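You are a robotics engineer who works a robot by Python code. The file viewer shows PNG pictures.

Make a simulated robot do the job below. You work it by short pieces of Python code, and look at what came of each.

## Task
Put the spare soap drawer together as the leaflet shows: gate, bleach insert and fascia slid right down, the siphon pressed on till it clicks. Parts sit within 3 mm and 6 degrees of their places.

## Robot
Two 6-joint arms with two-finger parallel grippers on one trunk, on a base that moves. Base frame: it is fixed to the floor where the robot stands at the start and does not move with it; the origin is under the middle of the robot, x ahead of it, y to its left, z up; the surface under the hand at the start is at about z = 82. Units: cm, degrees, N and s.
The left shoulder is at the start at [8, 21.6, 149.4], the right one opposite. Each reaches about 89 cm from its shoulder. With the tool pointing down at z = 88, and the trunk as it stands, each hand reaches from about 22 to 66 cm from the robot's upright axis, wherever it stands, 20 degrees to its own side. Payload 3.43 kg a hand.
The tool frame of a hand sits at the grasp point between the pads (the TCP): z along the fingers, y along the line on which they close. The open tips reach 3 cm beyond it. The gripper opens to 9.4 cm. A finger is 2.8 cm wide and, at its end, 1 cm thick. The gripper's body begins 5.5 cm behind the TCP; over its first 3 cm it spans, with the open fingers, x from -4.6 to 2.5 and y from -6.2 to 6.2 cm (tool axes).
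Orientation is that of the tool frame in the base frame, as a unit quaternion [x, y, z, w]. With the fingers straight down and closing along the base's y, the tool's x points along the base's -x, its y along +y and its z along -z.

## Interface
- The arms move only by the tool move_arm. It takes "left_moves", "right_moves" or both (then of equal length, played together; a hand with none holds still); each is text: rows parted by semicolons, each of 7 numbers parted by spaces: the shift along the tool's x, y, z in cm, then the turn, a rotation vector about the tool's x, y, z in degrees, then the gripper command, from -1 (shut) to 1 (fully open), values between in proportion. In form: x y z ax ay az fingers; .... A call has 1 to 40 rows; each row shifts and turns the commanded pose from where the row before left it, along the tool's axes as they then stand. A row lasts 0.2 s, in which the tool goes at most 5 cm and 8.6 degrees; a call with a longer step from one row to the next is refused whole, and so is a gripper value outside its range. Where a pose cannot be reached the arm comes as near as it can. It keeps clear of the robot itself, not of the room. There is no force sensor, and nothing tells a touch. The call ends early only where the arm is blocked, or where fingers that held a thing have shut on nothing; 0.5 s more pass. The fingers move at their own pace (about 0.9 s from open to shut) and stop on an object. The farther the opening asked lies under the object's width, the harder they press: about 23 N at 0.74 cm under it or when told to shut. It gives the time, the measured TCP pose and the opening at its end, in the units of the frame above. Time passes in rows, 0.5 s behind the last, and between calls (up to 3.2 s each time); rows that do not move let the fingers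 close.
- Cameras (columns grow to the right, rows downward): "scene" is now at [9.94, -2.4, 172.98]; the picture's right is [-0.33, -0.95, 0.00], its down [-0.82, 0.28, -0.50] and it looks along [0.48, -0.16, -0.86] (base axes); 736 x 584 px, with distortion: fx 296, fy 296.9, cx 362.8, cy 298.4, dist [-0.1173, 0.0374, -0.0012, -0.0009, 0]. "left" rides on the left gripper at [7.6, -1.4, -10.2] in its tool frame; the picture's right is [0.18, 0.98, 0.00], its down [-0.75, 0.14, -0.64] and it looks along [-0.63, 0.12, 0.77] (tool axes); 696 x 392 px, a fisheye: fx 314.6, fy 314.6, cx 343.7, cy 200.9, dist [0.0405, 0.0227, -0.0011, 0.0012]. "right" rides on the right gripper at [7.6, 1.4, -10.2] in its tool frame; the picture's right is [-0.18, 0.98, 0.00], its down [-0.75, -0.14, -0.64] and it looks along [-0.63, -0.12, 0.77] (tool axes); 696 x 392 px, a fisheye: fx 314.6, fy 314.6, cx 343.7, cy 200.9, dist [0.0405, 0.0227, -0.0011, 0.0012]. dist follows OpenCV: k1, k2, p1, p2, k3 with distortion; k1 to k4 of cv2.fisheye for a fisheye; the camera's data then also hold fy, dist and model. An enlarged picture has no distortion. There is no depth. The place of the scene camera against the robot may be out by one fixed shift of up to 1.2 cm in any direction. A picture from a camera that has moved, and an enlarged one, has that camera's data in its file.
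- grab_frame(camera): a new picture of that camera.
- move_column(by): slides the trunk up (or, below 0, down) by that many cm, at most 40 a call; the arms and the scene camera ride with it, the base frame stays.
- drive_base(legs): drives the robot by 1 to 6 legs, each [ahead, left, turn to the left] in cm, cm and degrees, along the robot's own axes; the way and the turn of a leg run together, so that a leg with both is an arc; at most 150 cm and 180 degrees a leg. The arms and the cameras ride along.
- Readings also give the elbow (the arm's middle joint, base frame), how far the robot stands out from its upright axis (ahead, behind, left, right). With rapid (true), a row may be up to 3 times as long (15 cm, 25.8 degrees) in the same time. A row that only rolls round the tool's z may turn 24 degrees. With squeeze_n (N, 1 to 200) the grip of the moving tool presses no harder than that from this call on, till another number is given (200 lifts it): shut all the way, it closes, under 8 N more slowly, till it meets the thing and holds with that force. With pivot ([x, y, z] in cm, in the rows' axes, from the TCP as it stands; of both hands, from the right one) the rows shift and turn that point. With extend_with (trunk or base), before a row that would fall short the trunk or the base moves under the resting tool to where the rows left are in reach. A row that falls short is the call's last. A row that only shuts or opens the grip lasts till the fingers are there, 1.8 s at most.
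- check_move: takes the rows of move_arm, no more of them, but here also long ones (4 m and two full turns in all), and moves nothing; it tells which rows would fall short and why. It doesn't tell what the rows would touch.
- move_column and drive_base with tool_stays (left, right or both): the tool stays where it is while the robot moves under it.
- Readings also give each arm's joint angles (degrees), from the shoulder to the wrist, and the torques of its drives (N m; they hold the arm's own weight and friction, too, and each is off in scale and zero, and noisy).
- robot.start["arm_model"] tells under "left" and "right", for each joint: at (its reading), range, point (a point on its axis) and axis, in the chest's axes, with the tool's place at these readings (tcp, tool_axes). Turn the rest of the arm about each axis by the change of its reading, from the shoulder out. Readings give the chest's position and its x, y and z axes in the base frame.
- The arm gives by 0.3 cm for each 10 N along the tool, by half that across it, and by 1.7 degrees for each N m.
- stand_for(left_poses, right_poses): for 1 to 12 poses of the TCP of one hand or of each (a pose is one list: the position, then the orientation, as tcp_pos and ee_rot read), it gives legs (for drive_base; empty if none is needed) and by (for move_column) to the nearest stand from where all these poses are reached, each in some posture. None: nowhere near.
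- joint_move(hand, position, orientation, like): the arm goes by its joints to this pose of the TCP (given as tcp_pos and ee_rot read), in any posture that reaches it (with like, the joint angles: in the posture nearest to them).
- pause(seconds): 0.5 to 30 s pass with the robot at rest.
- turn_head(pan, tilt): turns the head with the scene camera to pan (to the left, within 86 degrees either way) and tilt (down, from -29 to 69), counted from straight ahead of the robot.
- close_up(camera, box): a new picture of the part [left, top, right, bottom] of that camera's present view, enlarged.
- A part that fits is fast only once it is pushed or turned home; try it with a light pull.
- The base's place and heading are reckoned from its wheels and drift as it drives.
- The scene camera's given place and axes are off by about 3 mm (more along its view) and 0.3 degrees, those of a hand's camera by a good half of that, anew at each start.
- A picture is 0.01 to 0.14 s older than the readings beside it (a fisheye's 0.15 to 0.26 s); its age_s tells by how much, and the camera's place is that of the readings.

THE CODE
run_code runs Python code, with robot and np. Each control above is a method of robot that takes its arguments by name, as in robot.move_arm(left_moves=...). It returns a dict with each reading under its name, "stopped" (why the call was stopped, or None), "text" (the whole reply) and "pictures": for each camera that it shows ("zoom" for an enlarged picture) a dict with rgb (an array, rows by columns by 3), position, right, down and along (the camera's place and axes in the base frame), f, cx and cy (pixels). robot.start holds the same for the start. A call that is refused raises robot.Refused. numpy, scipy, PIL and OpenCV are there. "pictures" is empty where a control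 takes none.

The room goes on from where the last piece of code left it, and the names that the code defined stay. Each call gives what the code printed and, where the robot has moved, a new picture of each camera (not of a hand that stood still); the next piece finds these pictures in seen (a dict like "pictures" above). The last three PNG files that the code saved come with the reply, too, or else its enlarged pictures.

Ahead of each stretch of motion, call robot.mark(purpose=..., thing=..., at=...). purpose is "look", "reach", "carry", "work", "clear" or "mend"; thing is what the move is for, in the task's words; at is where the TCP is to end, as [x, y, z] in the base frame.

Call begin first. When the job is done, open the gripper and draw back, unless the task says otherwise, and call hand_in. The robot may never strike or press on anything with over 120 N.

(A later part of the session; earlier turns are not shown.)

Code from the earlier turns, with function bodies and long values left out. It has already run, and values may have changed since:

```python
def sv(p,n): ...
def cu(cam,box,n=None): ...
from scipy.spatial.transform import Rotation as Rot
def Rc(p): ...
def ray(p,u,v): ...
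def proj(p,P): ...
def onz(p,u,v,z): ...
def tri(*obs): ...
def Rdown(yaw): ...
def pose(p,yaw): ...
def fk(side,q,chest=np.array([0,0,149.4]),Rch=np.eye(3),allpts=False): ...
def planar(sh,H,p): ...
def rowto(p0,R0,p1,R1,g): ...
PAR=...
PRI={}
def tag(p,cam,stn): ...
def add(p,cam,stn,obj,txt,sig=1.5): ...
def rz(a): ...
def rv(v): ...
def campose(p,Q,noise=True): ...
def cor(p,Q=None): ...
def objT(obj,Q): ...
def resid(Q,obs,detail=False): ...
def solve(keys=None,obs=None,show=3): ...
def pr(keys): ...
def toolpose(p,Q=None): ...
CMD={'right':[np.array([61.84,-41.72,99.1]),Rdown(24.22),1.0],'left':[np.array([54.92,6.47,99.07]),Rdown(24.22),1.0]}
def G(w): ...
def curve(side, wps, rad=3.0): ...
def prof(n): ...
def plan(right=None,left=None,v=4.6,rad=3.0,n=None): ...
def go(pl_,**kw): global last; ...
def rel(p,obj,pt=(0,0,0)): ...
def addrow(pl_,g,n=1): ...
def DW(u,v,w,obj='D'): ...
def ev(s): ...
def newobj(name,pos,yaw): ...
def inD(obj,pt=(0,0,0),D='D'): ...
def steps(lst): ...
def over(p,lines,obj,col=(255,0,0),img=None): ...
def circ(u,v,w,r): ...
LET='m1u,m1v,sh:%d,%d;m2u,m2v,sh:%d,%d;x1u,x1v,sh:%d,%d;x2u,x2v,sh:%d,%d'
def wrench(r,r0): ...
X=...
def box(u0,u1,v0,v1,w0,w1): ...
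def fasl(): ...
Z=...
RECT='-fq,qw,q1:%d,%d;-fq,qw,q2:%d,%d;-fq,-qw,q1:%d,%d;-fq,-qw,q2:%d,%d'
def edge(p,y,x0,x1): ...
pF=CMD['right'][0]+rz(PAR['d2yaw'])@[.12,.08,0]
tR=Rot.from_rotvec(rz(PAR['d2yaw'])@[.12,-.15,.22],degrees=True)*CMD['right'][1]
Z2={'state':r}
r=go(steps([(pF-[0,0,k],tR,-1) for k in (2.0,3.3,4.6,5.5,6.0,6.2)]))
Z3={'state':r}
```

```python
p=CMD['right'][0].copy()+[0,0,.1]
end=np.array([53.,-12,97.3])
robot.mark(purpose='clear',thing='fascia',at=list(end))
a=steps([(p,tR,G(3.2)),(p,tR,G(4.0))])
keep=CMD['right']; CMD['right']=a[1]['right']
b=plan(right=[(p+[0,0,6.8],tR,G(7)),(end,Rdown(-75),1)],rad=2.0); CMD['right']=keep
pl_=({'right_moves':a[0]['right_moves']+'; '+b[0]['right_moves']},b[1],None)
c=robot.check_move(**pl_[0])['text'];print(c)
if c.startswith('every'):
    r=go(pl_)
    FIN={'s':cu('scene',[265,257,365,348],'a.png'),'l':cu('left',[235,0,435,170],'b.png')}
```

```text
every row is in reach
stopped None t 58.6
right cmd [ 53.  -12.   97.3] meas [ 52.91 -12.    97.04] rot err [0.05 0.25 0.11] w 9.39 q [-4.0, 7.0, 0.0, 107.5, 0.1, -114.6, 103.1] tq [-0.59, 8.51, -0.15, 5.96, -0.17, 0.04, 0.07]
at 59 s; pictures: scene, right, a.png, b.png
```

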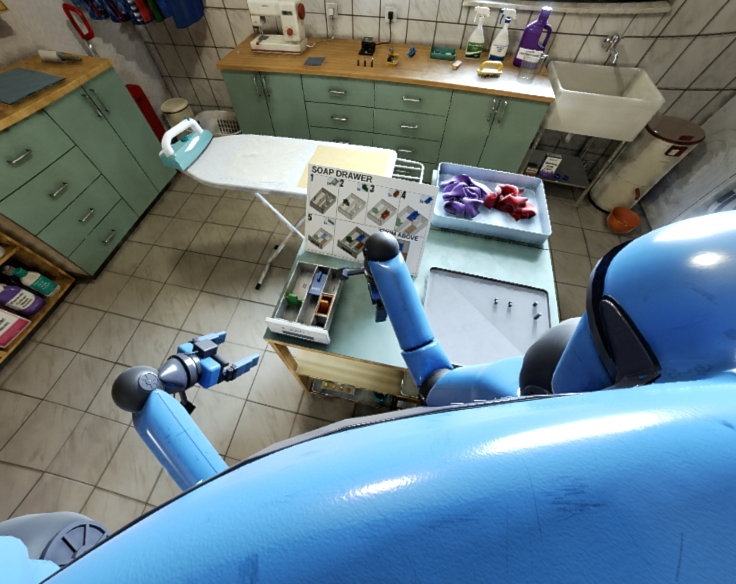

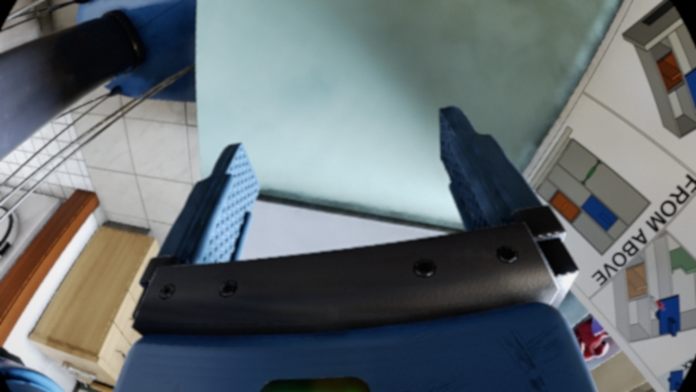

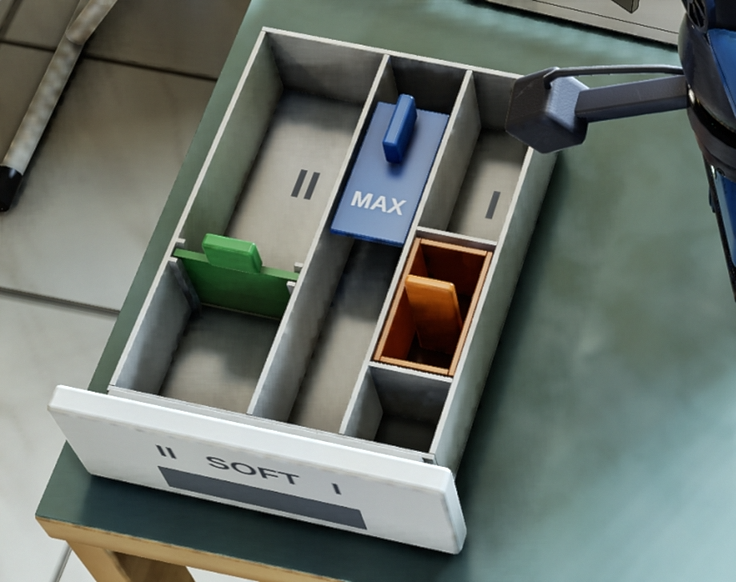

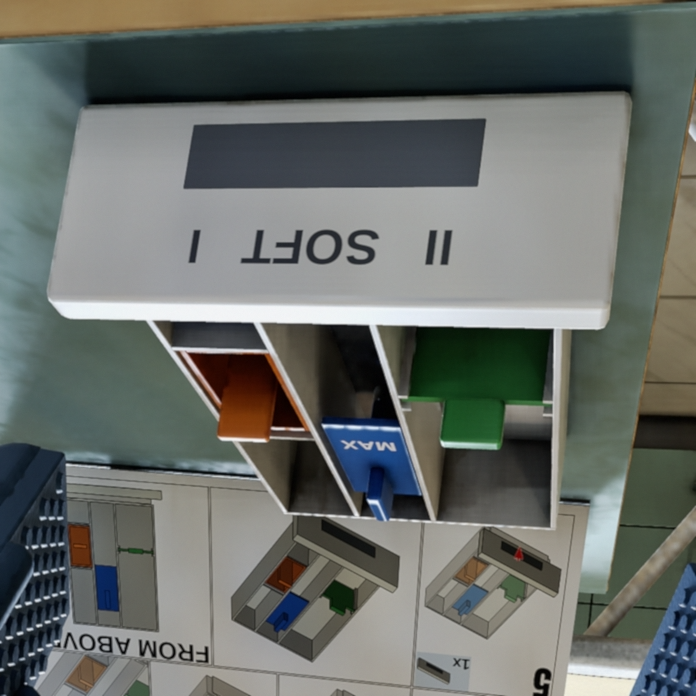

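```python
newobj('D3',DW(0.3,0,0,'D2'),PAR['d2yaw'])
add(FIN['l'],'left','FN','D3','L,W/2,H:556,528;L-t,vb,H:434,520;L-t,va,H:358,516;L,-W/2,H:285,515;ua1,-W/2+t,H:171,347;ua1,va-t/2,H:268,350;ur+rg,W/2-t-rd,hr:543,415',1)
add(FIN['s'],'scene','FN','D3','L,W/2,H:263,27;L-t,vb,H:386,55;L-t,va,H:470,71;t,vb,H:250,414;t,va,H:341,434;ua2,va-t/2,H:419,226;ua2,-W/2+t,H:497,242;ua1,va-t/2,H:370,365;ua1,-W/2+t,H:452,382;t,W/2-t,H:113,385')
for nm,pos in (('F3',(-1.3,0,.15)),('G3',(8.3,4.44,.4)),('I3',(8.3,-5.64,.4)),('S3',(17.3,-1.2,1.1))): newobj(nm,DW(*pos,'D2'),PAR['d2yaw'])
add(FIN['l'],'left','FN','F3',RECT%(486,119,478,186,194,125,184,188),1)
add(FIN['s'],'scene','FN','F3',RECT%(169,486,158,466,367,530,360,510))
add(FIN['l'],'left','FN','S3','-sa,-sw,sh:322,424;sb,sw,sh:420,495',1.5)
add(FIN['s'],'scene','FN','S3',LET%(350,206,357,191,402,216,406,201)+';sb,-sw,sh:448,114;sb,sw,sh:378,102')
add(FIN['s'],'scene','FN','I3','il,iw,ih:415,237;il,-iw,ih:493,251;-il,-iw,ih:454,376;-il,iw,ih:374,359')
add(FIN['l'],'left','FN','I3','-il,-iw,ih:177,351;0,0,hh:244,439',1.5)
add(FIN['s'],'scene','FN','G3','gt,gw,gh:177,248;-gt,gw,gh:173,255;gt,-gw,gh:299,274;-gt,-gw,gh:296,282')
add(FIN['l'],'left','FN','G3','gt,gw,gh:552,407;gt,-gw,gh:403,403;0,0,th:471,444',1.5)
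sd=solve(show=3.5)
print('drawer',inD('D3',D='D2'))
for nm,w in (('G3','ur,(W/2-t+vb+t/2)/2,tf'),('I3','(ua1+ua2)/2,(-W/2+t+va-t/2)/2,tf'),('S3','up,vp,hc'),('F3','-1.6,0,rh-ch2')):
    x,e=inD(nm,D='D3'); print(nm,x-np.array(ev(w)),e)
FIN['s2']=cu('scene',[268,308,338,350],'a.png')
FIN['r']=cu('right',[0,0,696,40],'b.png')
```

```text
rms 0.6869116503341486
  out scene B D -ru,-rw,rh [-6.19  1.11]
  out left E D -ru,rwb,0 [ 2.11 -7.64]
  out left E D -ru,-rwb,0 [ 3.23 -6.74]
drawer (array([ 0.46, -0.  , -0.06]), array([-0.28,  0.02,  0.11]))
G3 [-0.05  0.    0.03] [-0.24 -0.27 -0.9 ]
I3 [-0.05 -0.   -0.06] [-0.13  0.19  0.77]
S3 [ 0.02 -0.01  0.04] [-0.15 -0.36 -0.44]
F3 [-0.02  0.1   0.05] [ 0.26 -0.12 -0.12]
at 59 s; pictures: a.png, b.png
```

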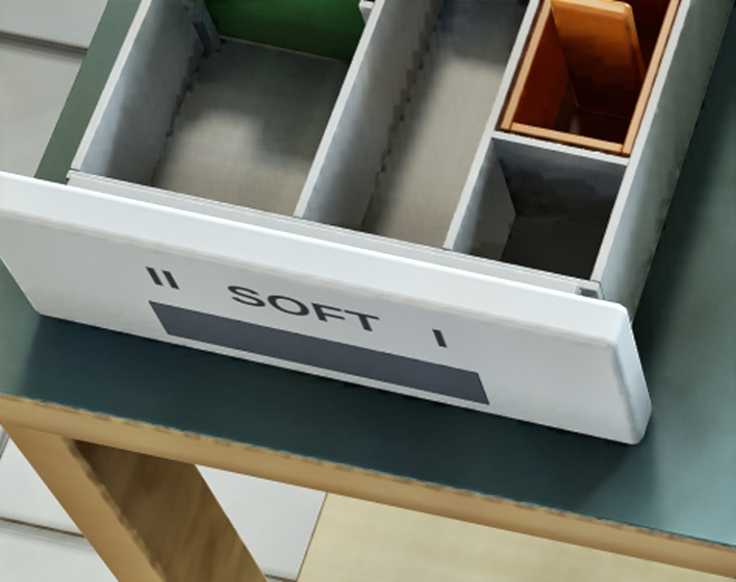

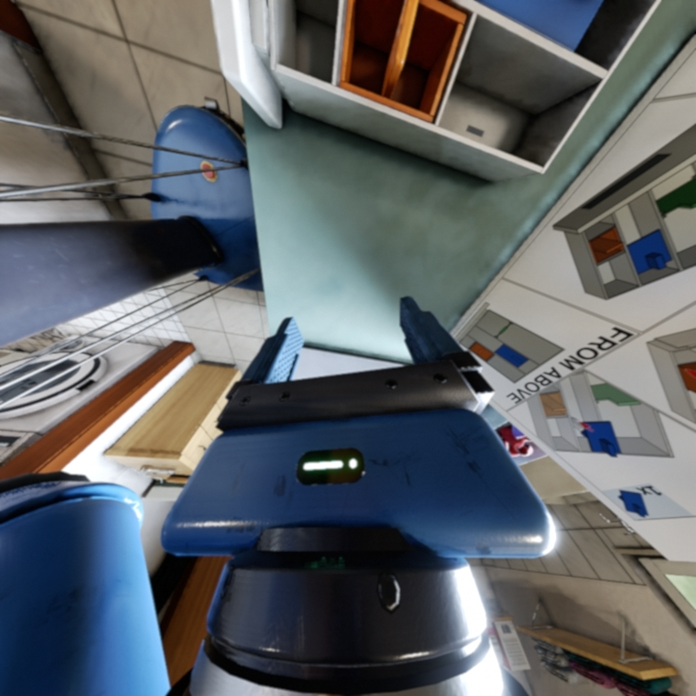

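Request:
hand_in()

```text
Handed in.
```

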